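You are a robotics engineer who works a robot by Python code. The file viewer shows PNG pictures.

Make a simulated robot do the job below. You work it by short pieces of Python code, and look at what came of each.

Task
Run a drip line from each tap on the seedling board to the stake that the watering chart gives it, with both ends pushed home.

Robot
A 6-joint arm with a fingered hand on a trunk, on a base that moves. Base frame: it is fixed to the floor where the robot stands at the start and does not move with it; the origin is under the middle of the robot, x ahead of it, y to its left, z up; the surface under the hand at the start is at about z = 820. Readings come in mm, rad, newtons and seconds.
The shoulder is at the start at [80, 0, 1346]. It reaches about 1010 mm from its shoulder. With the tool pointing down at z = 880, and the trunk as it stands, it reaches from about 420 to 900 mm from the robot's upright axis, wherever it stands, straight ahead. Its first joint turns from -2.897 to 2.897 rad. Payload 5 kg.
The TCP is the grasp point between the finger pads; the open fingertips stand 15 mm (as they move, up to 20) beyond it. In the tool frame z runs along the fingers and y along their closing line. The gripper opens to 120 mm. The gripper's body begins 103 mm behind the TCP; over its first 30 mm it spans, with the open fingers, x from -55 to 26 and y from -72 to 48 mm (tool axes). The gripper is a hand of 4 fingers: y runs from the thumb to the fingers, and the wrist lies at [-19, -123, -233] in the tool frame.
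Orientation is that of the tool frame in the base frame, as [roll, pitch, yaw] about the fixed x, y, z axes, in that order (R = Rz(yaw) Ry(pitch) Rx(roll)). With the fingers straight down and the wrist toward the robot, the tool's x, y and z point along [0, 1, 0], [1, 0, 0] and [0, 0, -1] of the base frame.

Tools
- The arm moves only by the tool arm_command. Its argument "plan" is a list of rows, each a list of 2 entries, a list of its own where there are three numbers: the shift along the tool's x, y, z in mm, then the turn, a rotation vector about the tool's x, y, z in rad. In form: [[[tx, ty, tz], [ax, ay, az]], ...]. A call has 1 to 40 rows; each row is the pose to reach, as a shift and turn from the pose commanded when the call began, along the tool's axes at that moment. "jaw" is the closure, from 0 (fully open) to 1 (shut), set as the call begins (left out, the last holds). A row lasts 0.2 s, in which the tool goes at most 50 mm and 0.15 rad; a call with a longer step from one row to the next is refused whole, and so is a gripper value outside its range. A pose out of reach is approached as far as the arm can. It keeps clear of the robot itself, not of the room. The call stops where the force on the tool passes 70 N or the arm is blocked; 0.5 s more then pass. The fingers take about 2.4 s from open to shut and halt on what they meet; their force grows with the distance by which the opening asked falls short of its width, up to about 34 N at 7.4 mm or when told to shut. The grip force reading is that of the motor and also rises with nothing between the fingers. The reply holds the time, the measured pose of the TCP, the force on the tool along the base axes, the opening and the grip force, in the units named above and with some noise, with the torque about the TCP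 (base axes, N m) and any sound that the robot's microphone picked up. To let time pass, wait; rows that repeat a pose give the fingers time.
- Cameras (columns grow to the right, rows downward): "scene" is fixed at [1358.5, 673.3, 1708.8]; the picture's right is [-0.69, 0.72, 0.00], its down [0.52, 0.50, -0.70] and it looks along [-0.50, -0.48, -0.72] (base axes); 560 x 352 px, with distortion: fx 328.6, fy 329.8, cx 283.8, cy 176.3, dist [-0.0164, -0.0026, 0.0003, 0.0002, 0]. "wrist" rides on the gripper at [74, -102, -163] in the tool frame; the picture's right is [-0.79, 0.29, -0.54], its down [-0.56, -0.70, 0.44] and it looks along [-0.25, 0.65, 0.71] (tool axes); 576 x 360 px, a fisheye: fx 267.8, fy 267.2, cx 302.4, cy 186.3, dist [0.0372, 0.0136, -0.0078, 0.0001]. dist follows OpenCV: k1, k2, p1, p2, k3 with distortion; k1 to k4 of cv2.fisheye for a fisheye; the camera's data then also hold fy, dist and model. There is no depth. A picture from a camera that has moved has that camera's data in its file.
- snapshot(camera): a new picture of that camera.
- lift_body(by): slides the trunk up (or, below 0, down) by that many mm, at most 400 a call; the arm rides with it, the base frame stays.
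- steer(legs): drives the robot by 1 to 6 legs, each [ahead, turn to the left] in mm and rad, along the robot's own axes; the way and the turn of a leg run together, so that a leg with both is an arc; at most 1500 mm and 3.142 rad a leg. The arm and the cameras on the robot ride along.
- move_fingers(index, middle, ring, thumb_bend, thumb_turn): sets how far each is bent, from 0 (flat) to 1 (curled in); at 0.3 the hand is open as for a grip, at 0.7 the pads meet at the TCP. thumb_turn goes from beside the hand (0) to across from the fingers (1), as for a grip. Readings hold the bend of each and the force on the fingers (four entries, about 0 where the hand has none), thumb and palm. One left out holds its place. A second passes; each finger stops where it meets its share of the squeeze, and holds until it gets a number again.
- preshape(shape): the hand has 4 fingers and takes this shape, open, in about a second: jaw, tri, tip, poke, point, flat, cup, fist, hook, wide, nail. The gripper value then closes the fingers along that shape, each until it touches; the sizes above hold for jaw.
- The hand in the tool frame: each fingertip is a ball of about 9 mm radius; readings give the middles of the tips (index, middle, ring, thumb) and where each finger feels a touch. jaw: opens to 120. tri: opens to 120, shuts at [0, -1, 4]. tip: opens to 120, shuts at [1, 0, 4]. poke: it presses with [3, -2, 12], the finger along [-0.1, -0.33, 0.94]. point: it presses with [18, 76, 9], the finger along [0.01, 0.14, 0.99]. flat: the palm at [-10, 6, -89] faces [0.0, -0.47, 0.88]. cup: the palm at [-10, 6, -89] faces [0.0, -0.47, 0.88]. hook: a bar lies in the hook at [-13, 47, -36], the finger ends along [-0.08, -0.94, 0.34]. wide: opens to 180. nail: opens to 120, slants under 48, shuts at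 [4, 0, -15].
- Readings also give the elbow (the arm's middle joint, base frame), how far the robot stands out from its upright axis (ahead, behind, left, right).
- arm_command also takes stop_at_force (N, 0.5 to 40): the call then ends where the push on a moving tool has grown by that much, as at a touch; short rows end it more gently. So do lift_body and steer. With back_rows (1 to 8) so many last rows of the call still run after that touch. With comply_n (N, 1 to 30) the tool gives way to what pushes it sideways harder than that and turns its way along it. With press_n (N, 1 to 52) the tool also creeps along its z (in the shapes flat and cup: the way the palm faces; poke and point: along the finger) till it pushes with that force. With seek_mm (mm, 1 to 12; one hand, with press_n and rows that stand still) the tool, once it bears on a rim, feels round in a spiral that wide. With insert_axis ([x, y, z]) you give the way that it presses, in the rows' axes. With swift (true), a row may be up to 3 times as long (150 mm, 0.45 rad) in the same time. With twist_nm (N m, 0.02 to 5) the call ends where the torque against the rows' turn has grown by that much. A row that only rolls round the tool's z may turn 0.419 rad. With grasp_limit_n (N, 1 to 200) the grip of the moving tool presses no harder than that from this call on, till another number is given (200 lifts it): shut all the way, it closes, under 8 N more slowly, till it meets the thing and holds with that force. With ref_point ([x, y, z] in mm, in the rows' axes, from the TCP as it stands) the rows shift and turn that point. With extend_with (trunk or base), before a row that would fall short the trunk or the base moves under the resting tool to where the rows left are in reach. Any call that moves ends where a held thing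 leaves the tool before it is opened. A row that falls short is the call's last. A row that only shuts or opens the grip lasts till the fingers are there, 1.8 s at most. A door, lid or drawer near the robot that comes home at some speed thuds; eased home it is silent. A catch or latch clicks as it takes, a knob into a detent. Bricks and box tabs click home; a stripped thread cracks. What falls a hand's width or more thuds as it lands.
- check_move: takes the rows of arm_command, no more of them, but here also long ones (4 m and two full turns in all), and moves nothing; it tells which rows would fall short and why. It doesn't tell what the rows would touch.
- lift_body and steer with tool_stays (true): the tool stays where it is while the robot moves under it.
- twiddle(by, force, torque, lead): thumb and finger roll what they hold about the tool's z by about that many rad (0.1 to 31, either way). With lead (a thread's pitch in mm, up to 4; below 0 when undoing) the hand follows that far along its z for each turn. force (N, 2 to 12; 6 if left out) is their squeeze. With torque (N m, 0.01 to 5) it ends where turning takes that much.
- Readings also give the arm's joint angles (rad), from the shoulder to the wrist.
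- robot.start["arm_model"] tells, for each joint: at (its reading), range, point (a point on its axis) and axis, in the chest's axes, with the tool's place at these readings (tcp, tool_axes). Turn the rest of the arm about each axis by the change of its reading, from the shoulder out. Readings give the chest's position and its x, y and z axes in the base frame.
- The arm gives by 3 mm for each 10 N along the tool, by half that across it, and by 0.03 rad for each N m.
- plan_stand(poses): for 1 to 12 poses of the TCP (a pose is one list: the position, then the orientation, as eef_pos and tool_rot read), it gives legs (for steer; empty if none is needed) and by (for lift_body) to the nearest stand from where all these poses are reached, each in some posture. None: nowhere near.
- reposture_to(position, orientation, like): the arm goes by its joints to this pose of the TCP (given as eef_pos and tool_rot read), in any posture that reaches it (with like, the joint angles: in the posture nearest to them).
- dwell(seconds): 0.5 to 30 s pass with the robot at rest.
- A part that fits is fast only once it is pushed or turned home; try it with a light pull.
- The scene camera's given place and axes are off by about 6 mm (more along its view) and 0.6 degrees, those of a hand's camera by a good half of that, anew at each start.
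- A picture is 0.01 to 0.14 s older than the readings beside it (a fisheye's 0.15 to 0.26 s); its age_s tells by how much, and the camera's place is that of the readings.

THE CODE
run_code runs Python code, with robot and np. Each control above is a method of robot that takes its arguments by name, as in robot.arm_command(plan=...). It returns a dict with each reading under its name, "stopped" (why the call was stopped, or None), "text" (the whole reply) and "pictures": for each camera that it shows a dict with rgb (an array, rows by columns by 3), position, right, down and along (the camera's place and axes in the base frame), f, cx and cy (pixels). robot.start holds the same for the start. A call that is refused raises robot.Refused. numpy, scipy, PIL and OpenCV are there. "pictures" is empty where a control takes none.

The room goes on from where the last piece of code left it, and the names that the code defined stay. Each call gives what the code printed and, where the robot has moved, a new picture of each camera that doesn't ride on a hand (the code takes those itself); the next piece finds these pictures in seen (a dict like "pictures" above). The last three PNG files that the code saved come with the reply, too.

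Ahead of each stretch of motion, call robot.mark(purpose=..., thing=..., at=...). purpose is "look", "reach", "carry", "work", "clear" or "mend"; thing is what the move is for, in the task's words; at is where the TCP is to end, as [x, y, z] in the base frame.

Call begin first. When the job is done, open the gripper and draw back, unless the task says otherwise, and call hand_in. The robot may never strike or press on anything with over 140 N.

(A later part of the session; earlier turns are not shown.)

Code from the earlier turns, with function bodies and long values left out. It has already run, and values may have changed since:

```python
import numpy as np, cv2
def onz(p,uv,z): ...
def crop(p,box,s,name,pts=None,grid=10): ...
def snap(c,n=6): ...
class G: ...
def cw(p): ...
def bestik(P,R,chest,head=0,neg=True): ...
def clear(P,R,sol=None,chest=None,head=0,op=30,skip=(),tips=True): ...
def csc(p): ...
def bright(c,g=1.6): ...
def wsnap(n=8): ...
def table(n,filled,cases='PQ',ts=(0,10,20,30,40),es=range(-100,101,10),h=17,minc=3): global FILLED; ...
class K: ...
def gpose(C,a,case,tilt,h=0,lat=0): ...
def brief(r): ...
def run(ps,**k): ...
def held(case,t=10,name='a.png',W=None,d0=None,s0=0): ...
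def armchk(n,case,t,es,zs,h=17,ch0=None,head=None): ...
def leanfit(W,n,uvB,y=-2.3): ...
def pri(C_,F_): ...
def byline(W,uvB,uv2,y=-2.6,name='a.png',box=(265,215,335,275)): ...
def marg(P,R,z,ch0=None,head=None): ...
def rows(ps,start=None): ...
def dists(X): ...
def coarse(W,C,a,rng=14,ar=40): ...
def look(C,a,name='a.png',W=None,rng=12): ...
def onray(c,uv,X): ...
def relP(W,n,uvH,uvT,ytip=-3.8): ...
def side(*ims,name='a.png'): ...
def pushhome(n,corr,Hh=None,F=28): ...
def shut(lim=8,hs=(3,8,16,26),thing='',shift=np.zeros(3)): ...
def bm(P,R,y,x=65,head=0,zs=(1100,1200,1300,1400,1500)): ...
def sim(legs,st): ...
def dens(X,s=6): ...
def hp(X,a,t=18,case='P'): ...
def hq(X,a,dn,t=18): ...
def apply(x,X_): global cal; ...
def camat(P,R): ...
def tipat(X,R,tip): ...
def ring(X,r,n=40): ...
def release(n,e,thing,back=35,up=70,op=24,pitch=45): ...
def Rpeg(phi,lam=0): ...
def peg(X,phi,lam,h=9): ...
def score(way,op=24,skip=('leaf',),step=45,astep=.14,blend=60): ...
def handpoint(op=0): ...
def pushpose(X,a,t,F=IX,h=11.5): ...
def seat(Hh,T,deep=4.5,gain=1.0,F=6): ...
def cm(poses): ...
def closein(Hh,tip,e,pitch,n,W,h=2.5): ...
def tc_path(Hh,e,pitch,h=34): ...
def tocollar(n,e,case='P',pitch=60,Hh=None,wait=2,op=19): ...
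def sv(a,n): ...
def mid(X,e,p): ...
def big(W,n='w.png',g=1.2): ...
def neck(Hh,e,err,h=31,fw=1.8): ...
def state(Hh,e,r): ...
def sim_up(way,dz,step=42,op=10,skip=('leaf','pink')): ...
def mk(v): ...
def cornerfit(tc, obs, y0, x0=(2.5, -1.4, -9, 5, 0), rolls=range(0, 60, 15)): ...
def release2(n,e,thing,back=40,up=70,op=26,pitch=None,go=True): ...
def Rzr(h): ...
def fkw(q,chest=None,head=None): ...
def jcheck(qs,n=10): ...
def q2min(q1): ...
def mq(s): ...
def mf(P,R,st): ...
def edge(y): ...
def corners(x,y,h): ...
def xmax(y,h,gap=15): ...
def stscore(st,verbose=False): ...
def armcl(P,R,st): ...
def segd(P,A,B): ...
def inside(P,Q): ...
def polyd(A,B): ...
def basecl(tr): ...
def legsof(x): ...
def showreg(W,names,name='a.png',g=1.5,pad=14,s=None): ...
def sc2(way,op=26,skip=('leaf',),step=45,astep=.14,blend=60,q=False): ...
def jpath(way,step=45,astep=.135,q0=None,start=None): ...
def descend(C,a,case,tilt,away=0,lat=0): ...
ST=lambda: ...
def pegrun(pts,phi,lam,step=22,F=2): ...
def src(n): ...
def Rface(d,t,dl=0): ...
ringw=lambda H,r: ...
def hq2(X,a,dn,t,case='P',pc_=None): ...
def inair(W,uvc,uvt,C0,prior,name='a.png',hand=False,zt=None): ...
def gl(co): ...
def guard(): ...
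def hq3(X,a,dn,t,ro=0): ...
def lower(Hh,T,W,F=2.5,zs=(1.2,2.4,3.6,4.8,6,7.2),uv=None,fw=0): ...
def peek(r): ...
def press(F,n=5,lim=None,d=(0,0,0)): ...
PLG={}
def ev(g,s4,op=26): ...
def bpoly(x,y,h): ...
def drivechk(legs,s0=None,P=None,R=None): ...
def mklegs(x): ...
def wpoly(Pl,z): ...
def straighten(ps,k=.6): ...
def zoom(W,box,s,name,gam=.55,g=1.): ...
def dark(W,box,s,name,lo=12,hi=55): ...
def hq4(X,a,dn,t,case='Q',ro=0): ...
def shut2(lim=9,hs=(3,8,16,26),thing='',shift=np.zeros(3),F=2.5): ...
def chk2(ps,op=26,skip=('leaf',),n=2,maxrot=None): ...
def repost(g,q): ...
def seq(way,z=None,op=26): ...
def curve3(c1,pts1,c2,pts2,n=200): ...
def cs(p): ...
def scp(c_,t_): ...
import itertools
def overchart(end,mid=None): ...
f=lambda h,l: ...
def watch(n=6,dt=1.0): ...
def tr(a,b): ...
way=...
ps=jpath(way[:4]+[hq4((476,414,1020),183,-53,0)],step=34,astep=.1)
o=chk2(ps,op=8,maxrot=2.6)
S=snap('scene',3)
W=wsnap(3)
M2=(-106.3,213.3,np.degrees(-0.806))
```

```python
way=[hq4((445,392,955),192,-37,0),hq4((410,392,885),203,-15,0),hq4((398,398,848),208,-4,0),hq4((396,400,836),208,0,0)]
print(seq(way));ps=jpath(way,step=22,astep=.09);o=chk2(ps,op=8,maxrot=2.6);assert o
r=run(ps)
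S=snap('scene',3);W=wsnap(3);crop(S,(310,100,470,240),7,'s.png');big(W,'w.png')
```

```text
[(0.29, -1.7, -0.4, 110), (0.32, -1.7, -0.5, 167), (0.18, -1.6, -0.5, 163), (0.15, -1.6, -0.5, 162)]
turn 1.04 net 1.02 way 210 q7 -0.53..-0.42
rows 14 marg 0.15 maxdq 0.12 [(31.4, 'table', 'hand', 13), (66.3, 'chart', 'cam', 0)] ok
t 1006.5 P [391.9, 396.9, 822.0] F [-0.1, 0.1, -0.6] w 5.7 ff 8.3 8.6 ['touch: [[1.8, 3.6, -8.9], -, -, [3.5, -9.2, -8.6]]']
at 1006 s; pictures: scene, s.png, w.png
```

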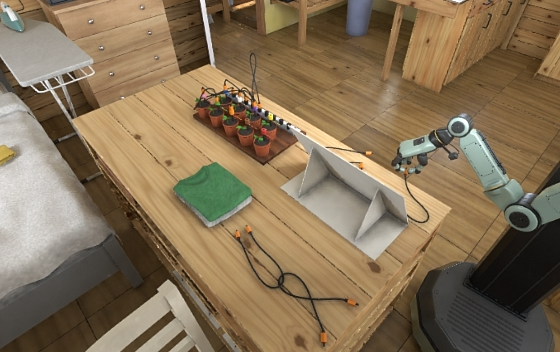

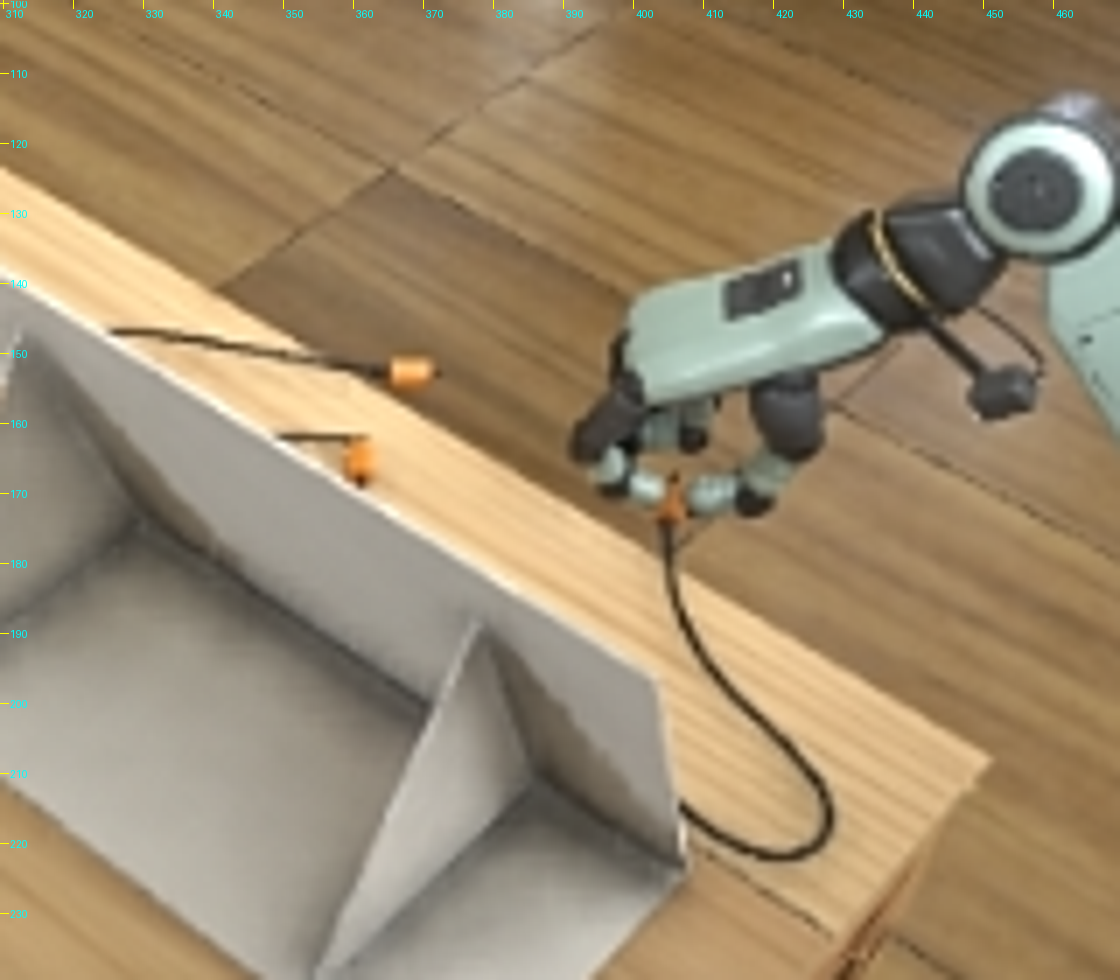

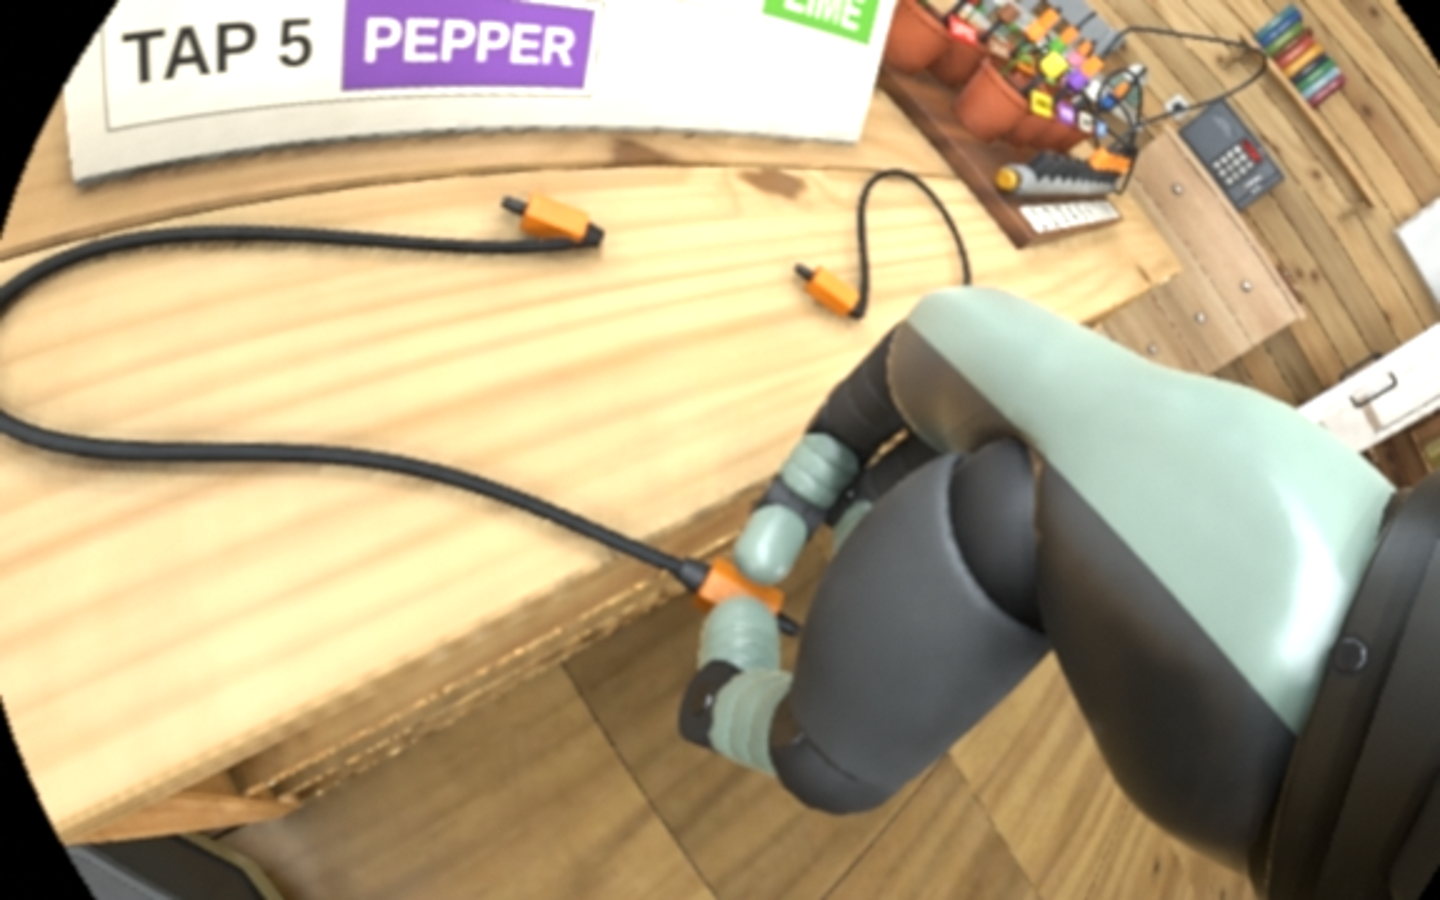

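```python
robot.mark(purpose='clear',thing='drip line',at=(G.cP+[0,0,30]).round().tolist())
P=G.cP.copy();R=G.cR
r=run([(P+[0,0,z],R) for z in (-3,-4,-3,4,16,30)],jaw=1-28/120)
W=wsnap(6);big(W,'w.png');S=snap('scene',10);crop(S,(225,215,370,352),8,'s.png')
```

```text
t 1008.1 P [393.6, 397.8, 852.1] F [0.0, 0.3, -0.4] w 27.9 ff 0.1 0.0 []
at 1008 s; pictures: scene, w.png, s.png
```

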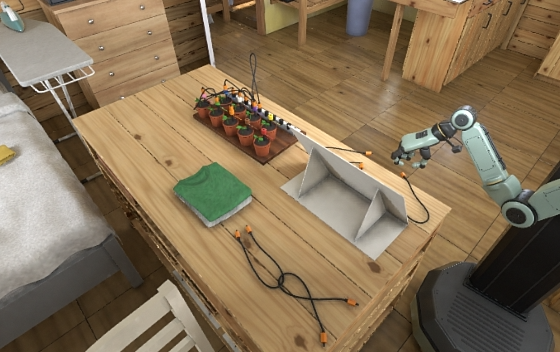

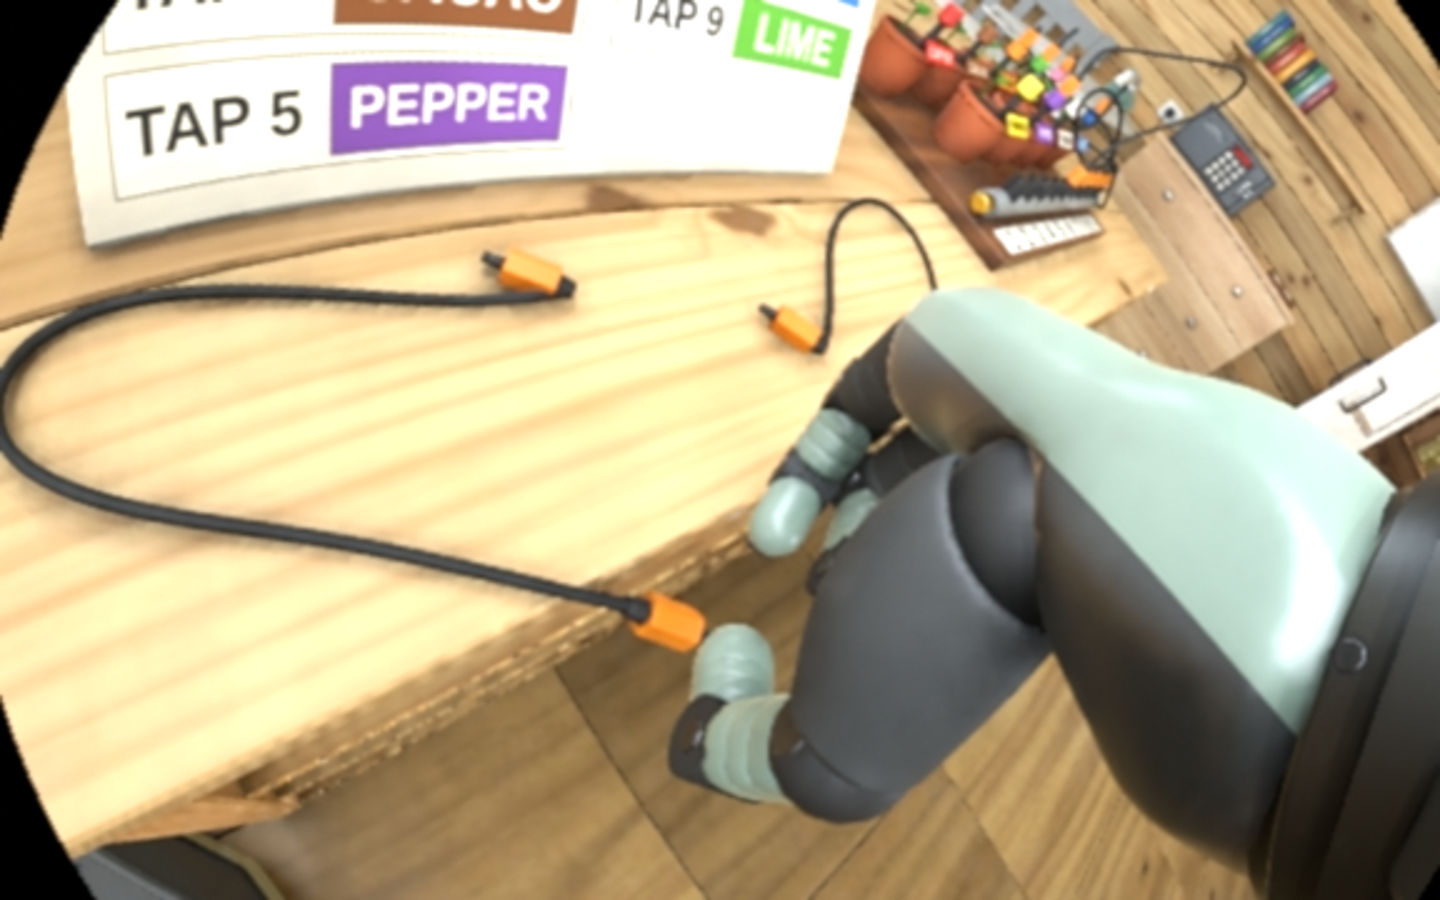

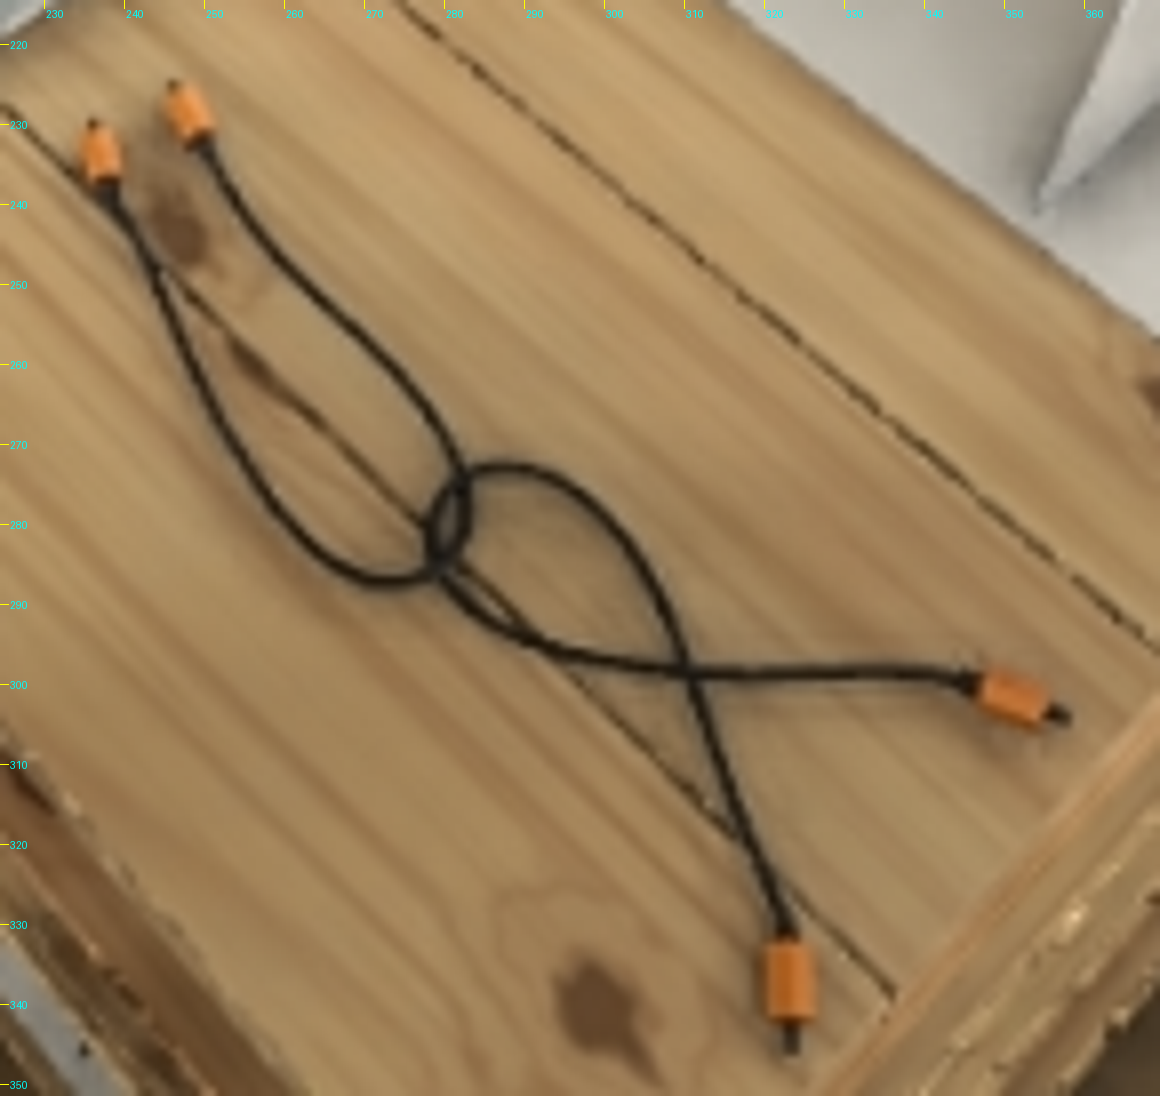

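```python
c=cw(W);cS=csc(S)
a_=onz(c,np.array((668,621))/2.5-.3,822);b_=onz(c,np.array((600,598))/2.5-.3,823.5);PLG['H2']=(a_,np.degrees(np.arctan2(*(a_-b_)[[1,0]]))%360);print('H2',PLG['H2'])
for n,(c_,t_) in dict(I1=((351.2,301.7),(357.5,304)),I2=((323.3,337),(323.4,345)),F2=((248.1,228.4),(246,225)),F1=((237,233.5),(236.2,230))).items():
    PLG[n]=scp(c_,t_);print(n,PLG[n][0].round(1),round(PLG[n][1]))
Fpx=[(250,233),(256,244),(265,253),(274,261),(280,269),(282.6,277),(280,285),(272,287),(263,282),(255,271),(248,257),(242,244),(238,238)]
Ipx=[(322.5,331),(316,314),(310.5,299),(305,284),(298,275.5),(288,272.7),(281,275),(278,281),(280,287),(289,294),(300,297),(320,298.5),(345,299.5)]
F3=np.array([onz(cS,u,824) for u in Fpx]);I3=np.array([onz(cS,u,824) for u in Ipx]);print(F3[:,:2].round().tolist());print(I3[:,:2].round().tolist())
st=ST()
for y in (150,200,250,300,350):
  for x in (900,985):
    o=[]
    for h_ in (200,220,240,260):
        b=max((min(ev(gpose((x,y,828),h_,'Q',t_),st[:3]+(z,))[0],.5) if ev(gpose((x,y,828),h_,'Q',t_),st[:3]+(z,))[1]>25 else -1,t_,z) for t_ in(-30,-15,0,15,30) for z in(1276,1180))
        o.append((h_,)+b)
    print((x,y),o)
```

```text
H2 (array([402.34, 402.54, 822.  ]), np.float64(222.86075611172447))
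I1 [959.2 539.1 828. ] 111
I2 [1084.5  539.8  828. ] 39
F2 [985.3 149.7 828. ] 253
F1 [1023.4  138.   828. ] 239
[[992.0, 165.0], [1007.0, 210.0], [1011.0, 254.0], [1012.0, 293.0], [1019.0, 325.0], [1032.0, 348.0], [1056.0, 360.0], [1076.0, 347.0], [1082.0, 317.0], [1074.0, 275.0], [1056.0, 225.0], [1038.0, 177.0], [1031.0, 151.0]]
[[1073.0, 528.0], [1050.0, 488.0], [1028.0, 451.0], [1005.0, 411.0], [998.0, 378.0], [1012.0, 351.0], [1031.0, 341.0], [1051.0, 347.0], [1060.0, 364.0], [1058.0, 397.0], [1044.0, 425.0], [1009.0, 469.0], [964.0, 522.0]]
(900, 150) [(200, -1, 30, 1276), (220, -1, 30, 1276), (240, -1, 30, 1276), (260, -1, 30, 1276)]
(985, 150) [(200, -1, 30, 1276), (220, -1, 30, 1276), (240, -1, 30, 1276), (260, -1, 30, 1276)]
(900, 200) [(200, -1, 30, 1276), (220, -1, 30, 1276), (240, -1, 30, 1276), (260, -1, 30, 1276)]
(985, 200) [(200, -1, 30, 1276), (220, -1, 30, 1276), (240, -1, 30, 1276), (260, -1, 30, 1276)]
(900, 250) [(200, -1, 30, 1276), (220, -1, 30, 1276), (240, -1, 30, 1276), (260, -1, 30, 1276)]
(985, 250) [(200, -1, 30, 1276), (220, -1, 30, 1276), (240, -1, 30, 1276), (260, -1, 30, 1276)]
(900, 300) [(200, -1, 30, 1276), (220, 0.5, 30, 1180), (240, -1, 30, 1276), (260, -1, 30, 1276)]
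(985, 300) [(200, -1, 30, 1276), (220, -1, 30, 1276), (240, -1, 30, 1276), (260, -1, 30, 1276)]
(900, 350) [(200, 0.5, 30, 1180), (220, 0.5, 30, 1276), (240, 0.5, 30, 1180), (260, -1, 30, 1276)]
(985, 350) [(200, 0.45, 0, 1180), (220, 0.41, 15, 1180), (240, 0.5, 30, 1180), (260, 0.5, 30, 1180)]
at 1008 s; pictures: none, as the robot has not moved
```

```python
st=ST()
print('I2 pick',[(t_,ev(gpose(PLG['I2'][0],39,'P',t_),st)) for t_ in(-30,-15,0,15)])
print('I2 overhang',[(h_,t_,ev(hq3((1100,588,824),h_,0,t_),st)) for h_ in (45,60,75,90) for t_ in(-15,0)])
for z in (1276,1400,1500):
    print('lay left edge',z,[(h_,ev(hq3((520,622,834),h_,0,0),st[:3]+(z,))) for h_ in (50,70,90,110)])
for F2 in [(985,150,253),(990,200,255),(1000,240,260)]:
    res=[]
    for x,y,h_,z,t_ in itertools.product((75,),(-250,-150,-50,50),(-10,10,25),(1200,1300,1400,1500),(-15,0,15)):
        m_,cl_=ev(gpose(F2[:2]+(828,),F2[2],'Q',t_),(x,y,h_,z))
        if m_>.1 and cl_>25: res.append((m_,int(cl_),y,h_,z,t_))
    print(F2,len(res),sorted(res,reverse=True)[:4])
```

```text
I2 pick [(-30, (-1, -99)), (-15, (0.32, 192.0)), (0, (0.58, 157.4)), (15, (0.7, 122.3))]
I2 overhang [(45, -15, (0.45, 221.7)), (45, 0, (0.65, 187.2)), (60, -15, (0.61, 205.0)), (60, 0, (0.65, 163.8)), (75, -15, (0.67, 182.7)), (75, 0, (0.57, 139.3)), (90, -15, (0.65, 158.5)), (90, 0, (0.39, 115.7))]
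lay left edge 1276 [(50, (0.15, 66.9)), (70, (0.09, 70.2)), (90, (-0.08, 66.3)), (110, (-0.24, 73.1))]
lay left edge 1400 [(50, (0.11, 66.9)), (70, (0.2, 70.2)), (90, (0.21, 66.3)), (110, (0.03, 73.1))]
lay left edge 1500 [(50, (0.11, 66.9)), (70, (0.19, 70.2)), (90, (0.29, 66.3)), (110, (0.27, 73.1))]
(985, 150, 253) 0 []
(990, 200, 255) 0 []
(1000, 240, 260) 0 []
at 1008 s; pictures: none, as the robot has not moved
```

```python
res=[]
for x,y,h_,z,t_ in itertools.product((75,),(-350,-250,-150,-50),(-10,10,25),(1100,1200,1300,1400),(-30,-15,0,15)):
    g=gpose((985,150,828),253,'Q',t_);ch=np.array([x,y,z],float);s=bestik(*g,ch,np.radians(h_))
    if s is None: continue
    cl=[q for q in clear(*g,s,ch,np.radians(h_),26) if not(q[1]=='table' and q[2]=='hand')]
    res.append((cl[0][0],round(float(mq(s)),2),cl[0][1:],y,h_,z,t_))
for r_ in sorted(res,reverse=True)[:8]: print(r_)
print(len(res));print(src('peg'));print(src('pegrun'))
```

```text
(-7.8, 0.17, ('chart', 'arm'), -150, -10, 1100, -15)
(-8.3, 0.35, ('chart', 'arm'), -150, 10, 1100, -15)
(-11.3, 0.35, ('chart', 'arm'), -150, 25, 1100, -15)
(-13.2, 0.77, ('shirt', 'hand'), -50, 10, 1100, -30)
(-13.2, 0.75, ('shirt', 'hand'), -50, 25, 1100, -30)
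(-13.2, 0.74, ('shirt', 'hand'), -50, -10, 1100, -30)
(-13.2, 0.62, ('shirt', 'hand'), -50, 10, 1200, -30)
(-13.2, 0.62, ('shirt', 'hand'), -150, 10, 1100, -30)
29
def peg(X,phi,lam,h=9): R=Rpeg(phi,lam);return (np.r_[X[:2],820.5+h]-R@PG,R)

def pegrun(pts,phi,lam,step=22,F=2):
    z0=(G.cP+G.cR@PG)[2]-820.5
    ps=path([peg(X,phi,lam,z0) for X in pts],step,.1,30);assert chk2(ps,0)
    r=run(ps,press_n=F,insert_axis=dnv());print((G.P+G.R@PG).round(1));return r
at 1008 s; pictures: none, as the robot has not moved
```

```python
C,a=PLG['I2']
way=[hq4((420,400,940),208,-18,0),hq4((490,405,1050),208,-46,0),hq4((610,415,1140),208,-60,0),hq4((770,440,1165),212,-60,0),hq4((910,485,1100),216,-40,0),hq4((1040,525,960),219,-10,0),gpose(C,a,'P',0,36)]
print(seq(way));ps=jpath(way,step=47,astep=.14);o=chk2(ps,maxrot=2.6)
```

```text
[(0.21, -1.8, -0.5, 180), (0.2, -1.8, -0.8, 144), (0.24, -1.8, -0.8, 88), (0.25, -1.8, -0.7, 75), (0.21, -1.8, -0.2, 126), (0.5, -1.5, 0.3, 159), (0.67, -1.2, 0.4, 155)]
turn 2.20 net 0.19 way 1009 q7 -0.83..0.42
rows 25 marg 0.18 maxdq 0.18 [(54.1, 'table', 'hand', 24), (73.5, 'chart', 'hand', 11)] ok
at 1008 s; pictures: scene
```

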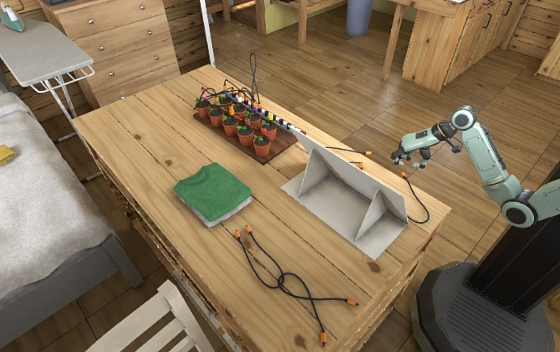

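```python
robot.mark(purpose='reach',thing='drip line',at=ps[-1][0].round().tolist())
r=run(ps,jaw=1-26/120)
C,a=look(C,a);W=K.W;big(W,'w.png')
```

```text
t 1013.6 P [1082.6, 538.9, 852.3] F [0.2, 0.2, -0.1] w 26.8 ff 0.0 0.0 [] 
cost 0.053 [1080.67  543.97  827.3 ] heading 39.8 slope -0.03
at 1014 s; pictures: scene, a.png, w.png
```

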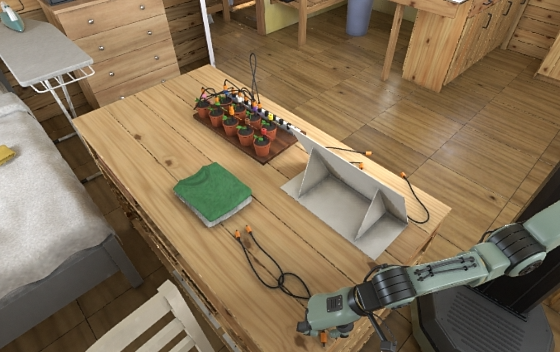

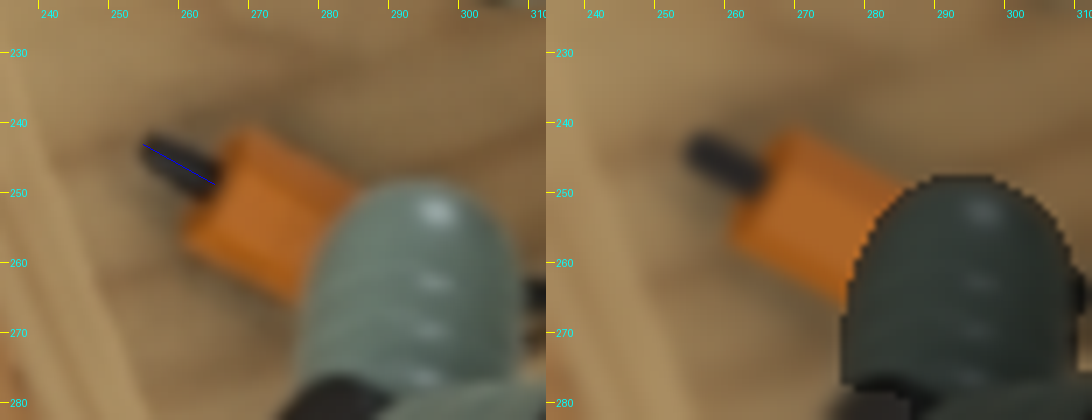

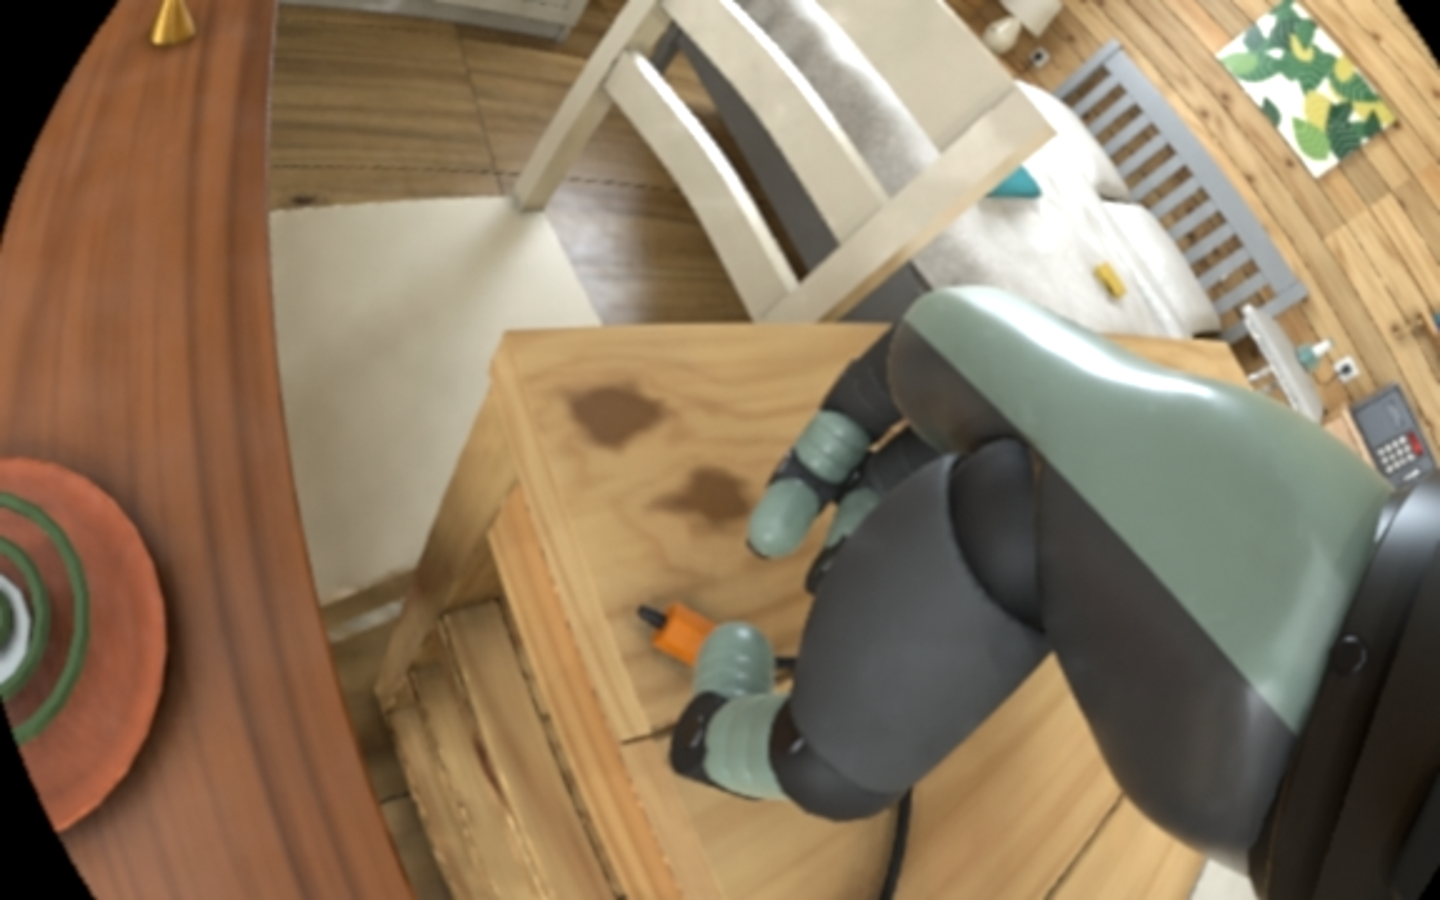

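```python
C=np.array([1081.3,542.3,827.3])
robot.mark(purpose='reach',thing='drip line',at=gpose(C,a,'P',0,0)[0].round().tolist())
dz=descend(C,a,'P',0)
```

```text
t 1016.3 P [1079.5, 538.4, 814.5] F [0.1, -0.4, 1.2] w 26.8 ff 1.1 0.0 ['touch: [[8.2, 17.1, -5.2], -, -, -]'] stopped in row 8: the force on the tool changed by as much as was aske
touch [array([1096.7,  530.5,  819.8]), None, None, None] dz -1.3
at 1016 s; pictures: scene, w.png
```

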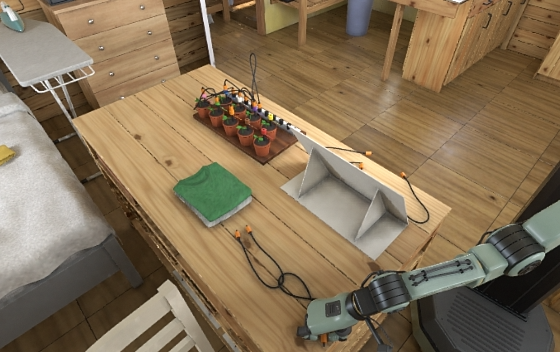

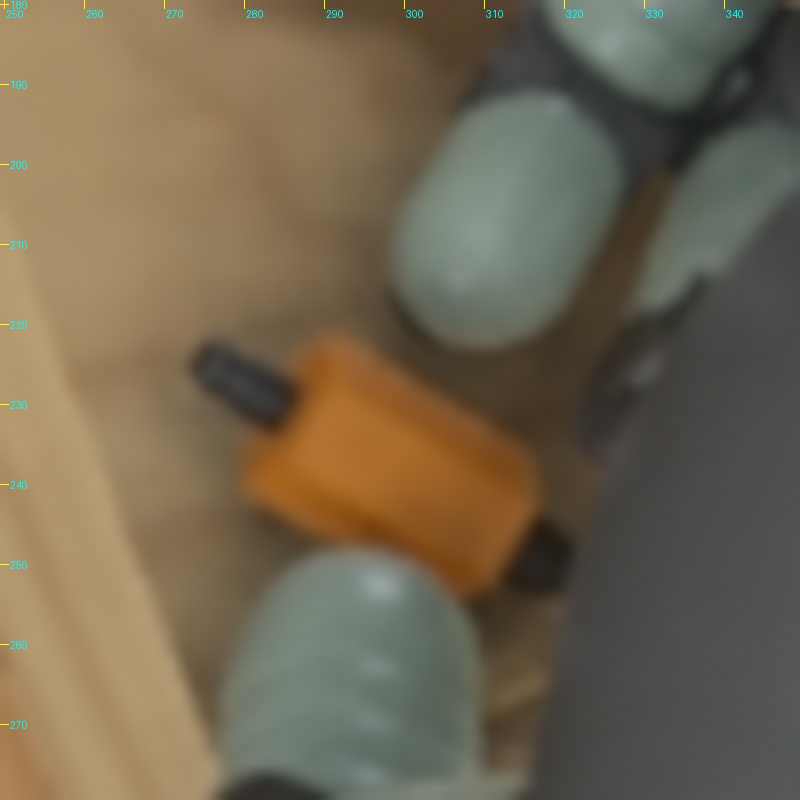

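```python
r=shut2(9,(3,8,14),'drip line')
W=wsnap(6);K.W=W;crop(bright(W,1.3),(250,180,350,280),8,'a.png')
for X_ in [(1060,500,920),(1030,460,1040),(1000,440,1160),(970,440,1280)]:
    print(X_)
    for p_ in (40,20,0,-20,-40,-60):
        print('  ',p_,[(h_,ev(hq4(X_,h_,p_,0,'P'),ST())[0]) for h_ in (-30,-10,10,30,50,70,90)])
```

```text
t 1018.9 P [1078.8, 539.2, 813.7] F [-0.7, 0.0, 3.2] w 10.0 ff 5.1 6.2 ['mean force: [-0.55, 0.27, 2.91]', 'touch: [[5.3, 5.5, -13.2], -, -, [2.7, -10.4, -12.8]]'] 
t 1020.0 P [1079.9, 537.1, 826.6] F [-0.2, -0.4, -0.7] w 8.1 ff 5.1 5.2 ['touch: [[1.5, 3.4, -9.0], -, -, [2.1, -9.9, -10.2]]'] 
(1060, 500, 920)
   40 [(-30, -1), (-10, -1), (10, -1), (30, -1), (50, 0.47), (70, 0.83), (90, 0.92)]
   20 [(-30, -1), (-10, -1), (10, -1), (30, 0.37), (50, 0.68), (70, 0.76), (90, 0.77)]
   0 [(-30, -1), (-10, 0.11), (10, 0.58), (30, 0.66), (50, 0.71), (70, 0.69), (90, 0.45)]
   -20 [(-30, 0.49), (-10, 0.59), (10, 0.69), (30, 0.75), (50, 0.77), (70, 0.42), (90, -1)]
   -40 [(-30, 0.67), (-10, 0.83), (10, 0.91), (30, 0.93), (50, 0.66), (70, -1), (90, -1)]
   -60 [(-30, 0.8), (-10, 0.78), (10, 0.81), (30, 0.91), (50, 0.41), (70, -1), (90, -1)]
(1030, 460, 1040)
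   40 [(-30, -1), (-10, -1), (10, -1), (30, -1), (50, 0.58), (70, 0.65), (90, 0.67)]
   20 [(-30, -1), (-10, -1), (10, -1), (30, 0.47), (50, 0.51), (70, 0.54), (90, 0.54)]
   0 [(-30, -1), (-10, 0.34), (10, 0.39), (30, 0.45), (50, 0.49), (70, 0.51), (90, 0.52)]
   -20 [(-30, 0.31), (-10, 0.4), (10, 0.47), (30, 0.52), (50, 0.54), (70, 0.51), (90, -1)]
   -40 [(-30, 0.49), (-10, 0.61), (10, 0.67), (30, 0.67), (50, 0.63), (70, -1), (90, -1)]
   -60 [(-30, 0.79), (-10, 0.88), (10, 0.95), (30, 0.89), (50, 0.63), (70, -1), (90, -1)]
(1000, 440, 1160)
   40 [(-30, -1), (-10, -1), (10, -1), (30, 0.34), (50, 0.43), (70, 0.46), (90, 0.45)]
   20 [(-30, -1), (-10, -1), (10, 0.19), (30, 0.31), (50, 0.34), (70, 0.35), (90, 0.35)]
   0 [(-30, -1), (-10, 0.19), (10, 0.23), (30, 0.27), (50, 0.31), (70, 0.33), (90, 0.35)]
   -20 [(-30, 0.16), (-10, 0.22), (10, 0.28), (30, 0.32), (50, 0.35), (70, 0.38), (90, -1)]
   -40 [(-30, 0.32), (-10, 0.39), (10, 0.44), (30, 0.46), (50, 0.45), (70, -1), (90, -1)]
   -60 [(-30, 0.6), (-10, 0.68), (10, 0.71), (30, 0.67), (50, 0.58), (70, -1), (90, -1)]
(970, 440, 1280)
   40 [(-30, -1), (-10, -1), (10, -1), (30, 0.28), (50, 0.29), (70, 0.28), (90, 0.26)]
   20 [(-30, -1), (-10, -1), (10, 0.17), (30, 0.18), (50, 0.19), (70, 0.19), (90, 0.19)]
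   0 [(-30, -1), (-10, 0.07), (10, 0.1), (30, 0.13), (50, 0.16), (70, 0.19), (90, 0.24)]
   -20 [(-30, 0.03), (-10, 0.07), (10, 0.11), (30, 0.15), (50, 0.2), (70, 0.26), (90, -1)]
   -40 [(-30, 0.16), (-10, 0.19), (10, 0.23), (30, 0.27), (50, 0.3), (70, 0.01), (90, -1)]
   -60 [(-30, 0.4), (-10, 0.43), (10, 0.47), (30, 0.48), (50, 0.44), (70, -1), (90, -1)]
at 1020 s; pictures: scene, a.png
```

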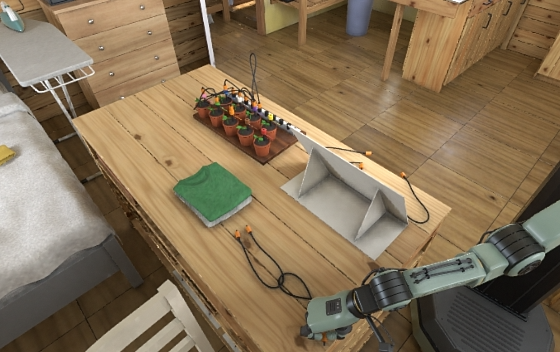

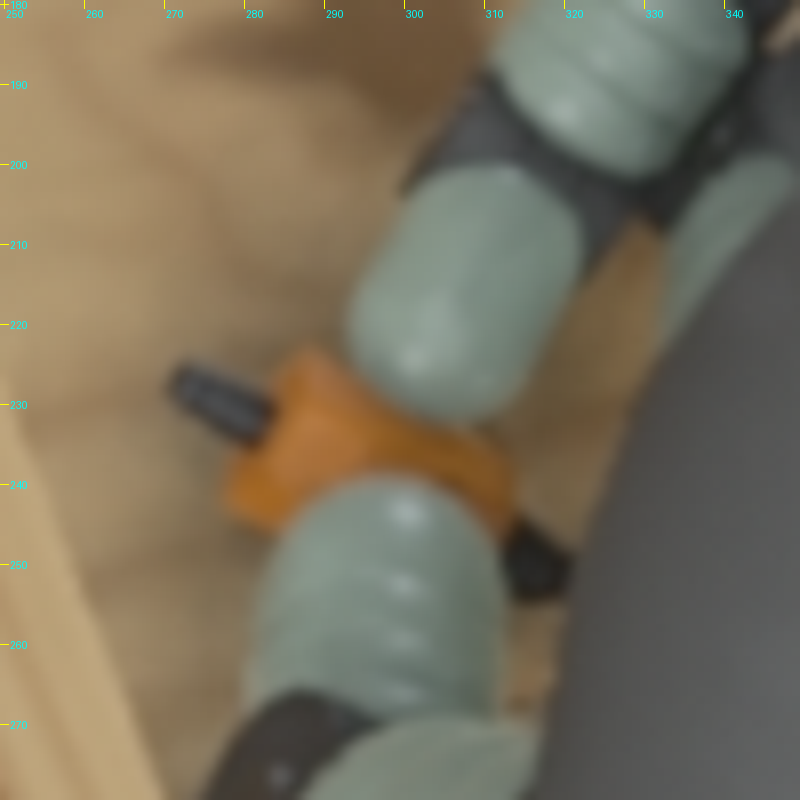

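```python
hp=lambda X,a_,p_:hq4(X,a_,p_,0,'P')
way=[hp((1074,534,880),39,-12),hp((1068,525,980),36,-38),hp((1068,520,1090),30,-56),hp((1070,520,1180),28,-64)]
print(seq(way));ps=jpath(way,step=24,astep=.09);o=chk2(ps,op=8,maxrot=2.0);assert o
robot.mark(purpose='carry',thing='drip line',at=ps[-1][0].round().tolist())
r=run(ps)
S=snap('scene',4);W=wsnap(4);crop(S,(215,200,400,352),7,'s.png');big(W,'w.png')
```

```text
[(0.79, -1.2, 0.4, 114), (0.75, -1.3, 0.5, 47), (0.77, -1.2, 0.7, 48), (0.75, -1.3, 0.9, 74)]
turn 1.14 net 1.13 way 346 q7 0.39..0.89
rows 18 marg 0.70 maxdq 0.09 [(37.7, 'table', 'hand', 0), (43.0, 'chart', 'arm', 9)] ok
t 1023.9 P [1078.3, 523.6, 1170.7] F [-0.1, 0.0, 0.6] w 5.8 ff 7.8 7.9 ['touch: [[2.2, 3.3, -9.4], -, -, [2.0, -8.9, -9.2]]']
at 1024 s; pictures: scene, s.png, w.png
```

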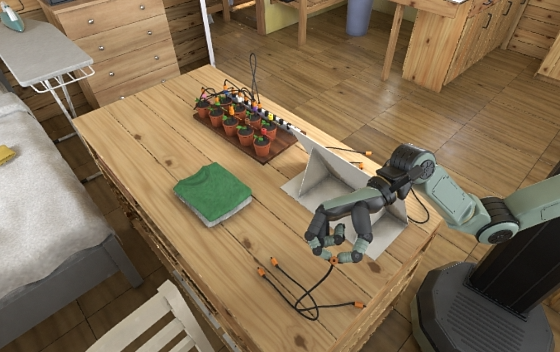

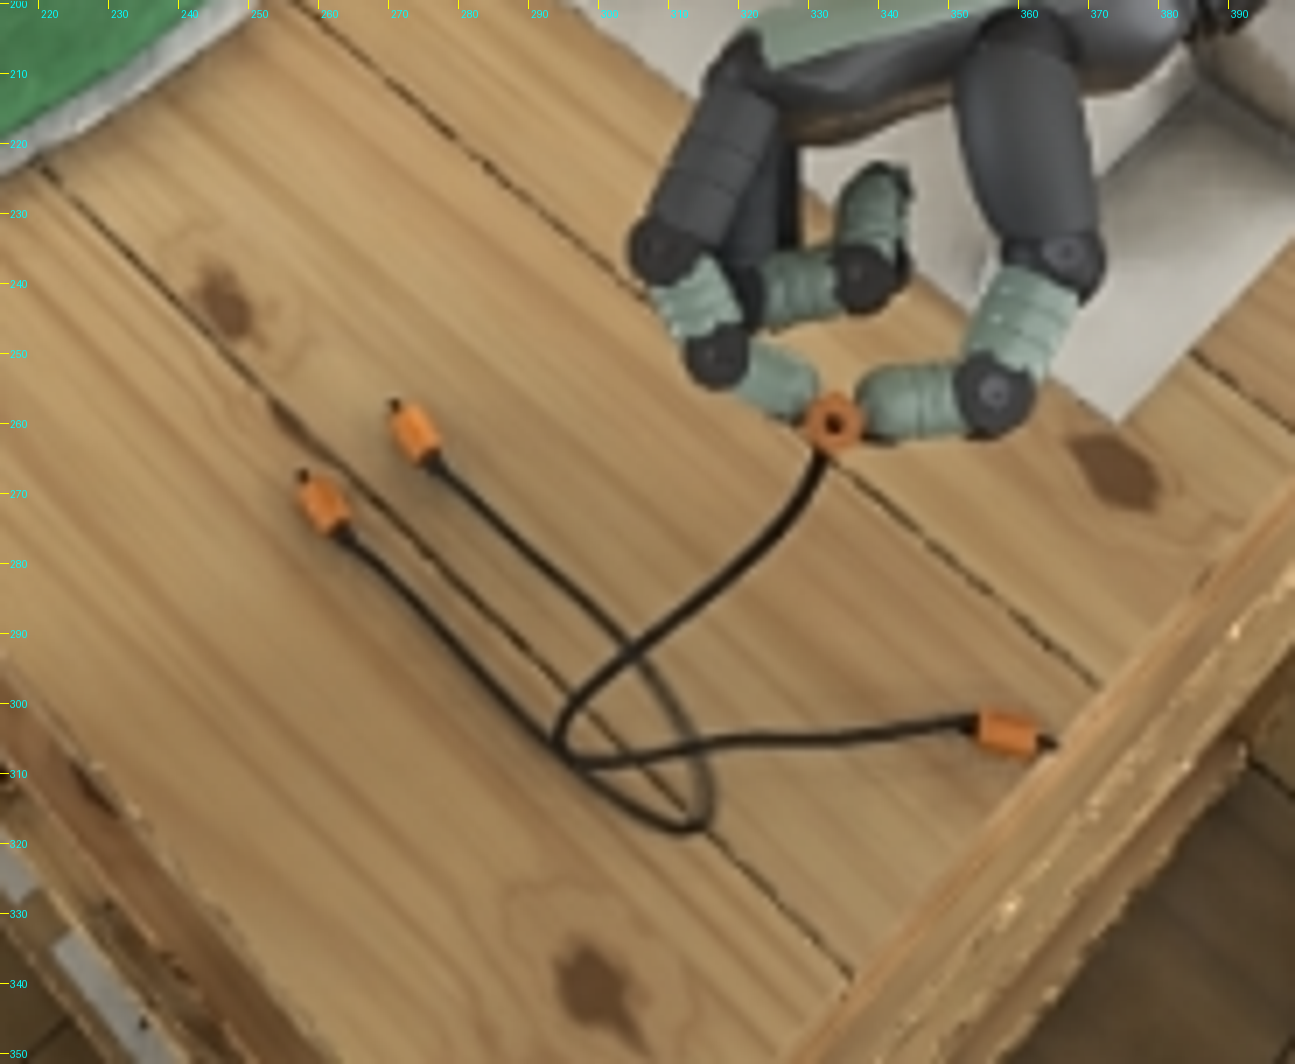

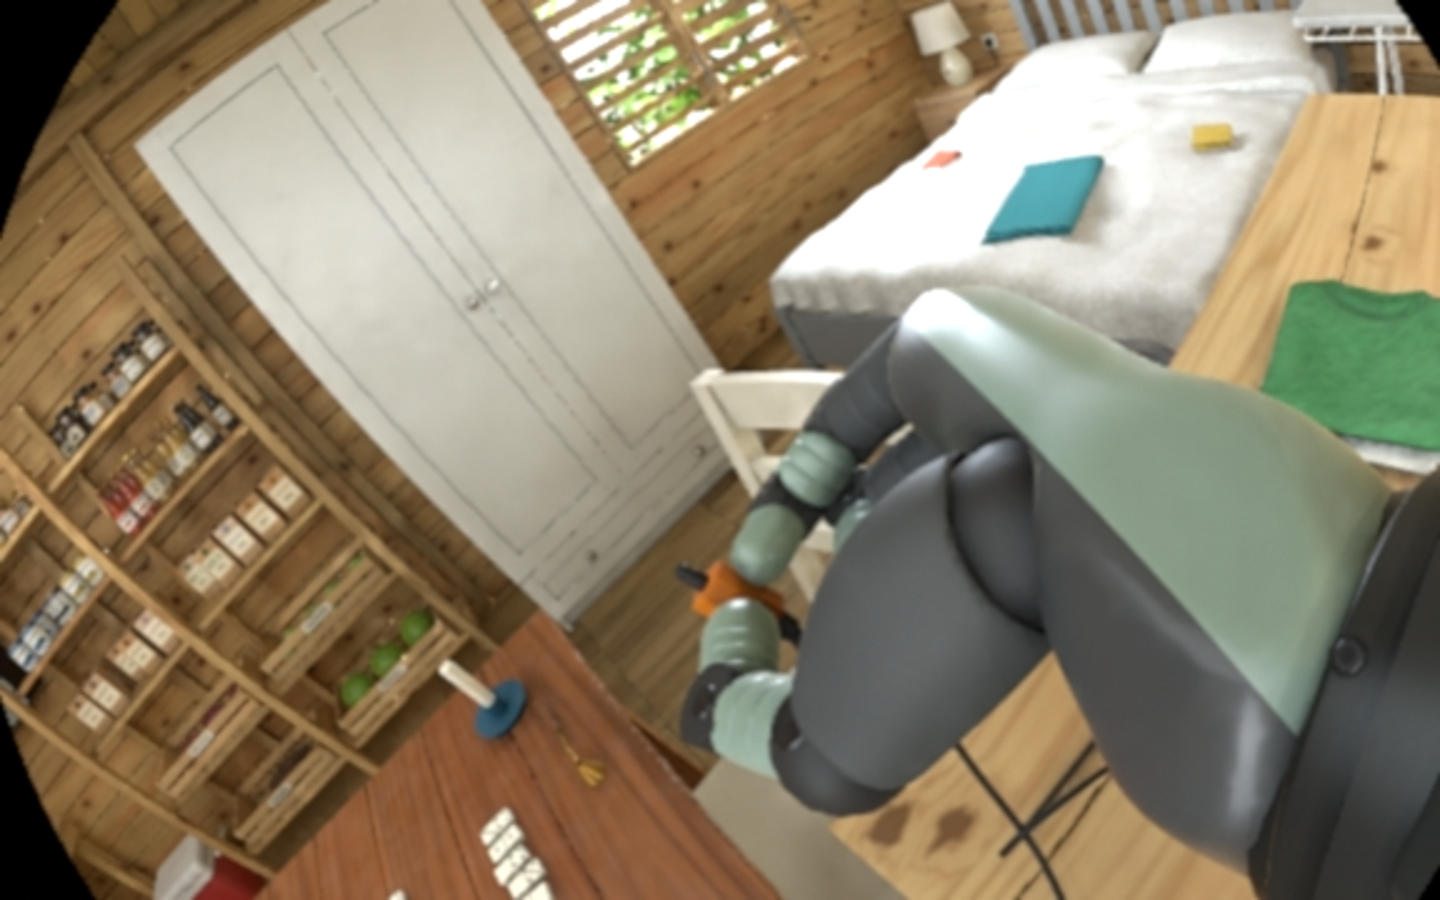

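```python
cS=csc(S)
for n,(c_,t_) in dict(F2=((273.8,261.3),(270.8,257.4)),F1=((260.7,271.7),(257.8,267.6)),I1=((358.5,304),(365,305.7))).items():
    PLG[n]=scp(c_,t_);print(n,PLG[n][0].round(1),round(PLG[n][1]))
st=ST()
for y in (300,330,360,390):
  for x in (960,1000,1040):
    o=[]
    for h_ in (240,255,270):
        L_=[]
        for t_ in(0,15,30):
            for z in(1276,1200,1130):
                m_,cl_=ev(gpose((x,y,828),h_,'Q',t_),st[:3]+(z,))
                if m_>.1 and cl_>25: L_.append((t_,z))
        o.append((h_,L_[:3]))
    print((x,y),o)
```

```text
F2 [1014.6  295.4  828. ] 258
F1 [1065.6  290.8  828. ] 258
I1 [951.  557.6 828. ] 117
(960, 300) [(240, [(30, 1130)]), (255, []), (270, [])]
(1000, 300) [(240, []), (255, []), (270, [])]
(1040, 300) [(240, []), (255, []), (270, [])]
(960, 330) [(240, [(30, 1276), (30, 1200), (30, 1130)]), (255, []), (270, [])]
(1000, 330) [(240, [(30, 1200), (30, 1130)]), (255, [(30, 1130)]), (270, [])]
(1040, 330) [(240, []), (255, [(30, 1130)]), (270, [])]
(960, 360) [(240, [(30, 1276), (30, 1200), (30, 1130)]), (255, [(30, 1200), (30, 1130)]), (270, [])]
(1000, 360) [(240, [(15, 1130), (30, 1276), (30, 1200)]), (255, [(30, 1276), (30, 1200), (30, 1130)]), (270, [(30, 1130)])]
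(1040, 360) [(240, [(15, 1130), (30, 1130)]), (255, [(30, 1200), (30, 1130)]), (270, [(30, 1200), (30, 1130)])]
(960, 390) [(240, [(15, 1200), (15, 1130), (30, 1276)]), (255, [(30, 1276), (30, 1200), (30, 1130)]), (270, [(30, 1130)])]
(1000, 390) [(240, [(15, 1276), (15, 1200), (15, 1130)]), (255, [(15, 1130), (30, 1276), (30, 1200)]), (270, [(30, 1276), (30, 1200), (30, 1130)])]
(1040, 390) [(240, [(15, 1200), (15, 1130), (30, 1200)]), (255, [(15, 1200), (15, 1130), (30, 1276)]), (270, [(30, 1276), (30, 1200), (30, 1130)])]
at 1024 s; pictures: none, as the robot has not moved
```

```python
way=[hp((1072,560,1215),28,-66),hp((1070,600,1260),28,-68)]
print(seq(way));ps=jpath(way,step=16,astep=.09);o=chk2(ps,op=8,maxrot=2.0);assert o
robot.mark(purpose='carry',thing='drip line',at=ps[-1][0].round().tolist())
r=run(ps)
S=snap('scene',4);W=wsnap(4);crop(S,(235,200,420,352),7,'s.png');big(W,'w.png')
```

```text
[(0.69, -1.3, 1.0, 102), (0.61, -1.4, 1.1, 133)]
turn 0.07 net 0.07 way 114 q7 0.91..1.10
rows 10 marg 0.61 maxdq 0.03 [(78.1, 'chart', 'arm', 0), (99.0, 'table', 'hand', 0)] ok
t 1026.7 P [1081.6, 603.7, 1251.3] F [-0.2, 0.4, -0.2] w 5.8 ff 7.8 8.1 ['touch: [[2.2, 3.8, -9.4], -, -, [2.1, -8.4, -9.0]]']
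at 1027 s; pictures: scene, s.png, w.png
```

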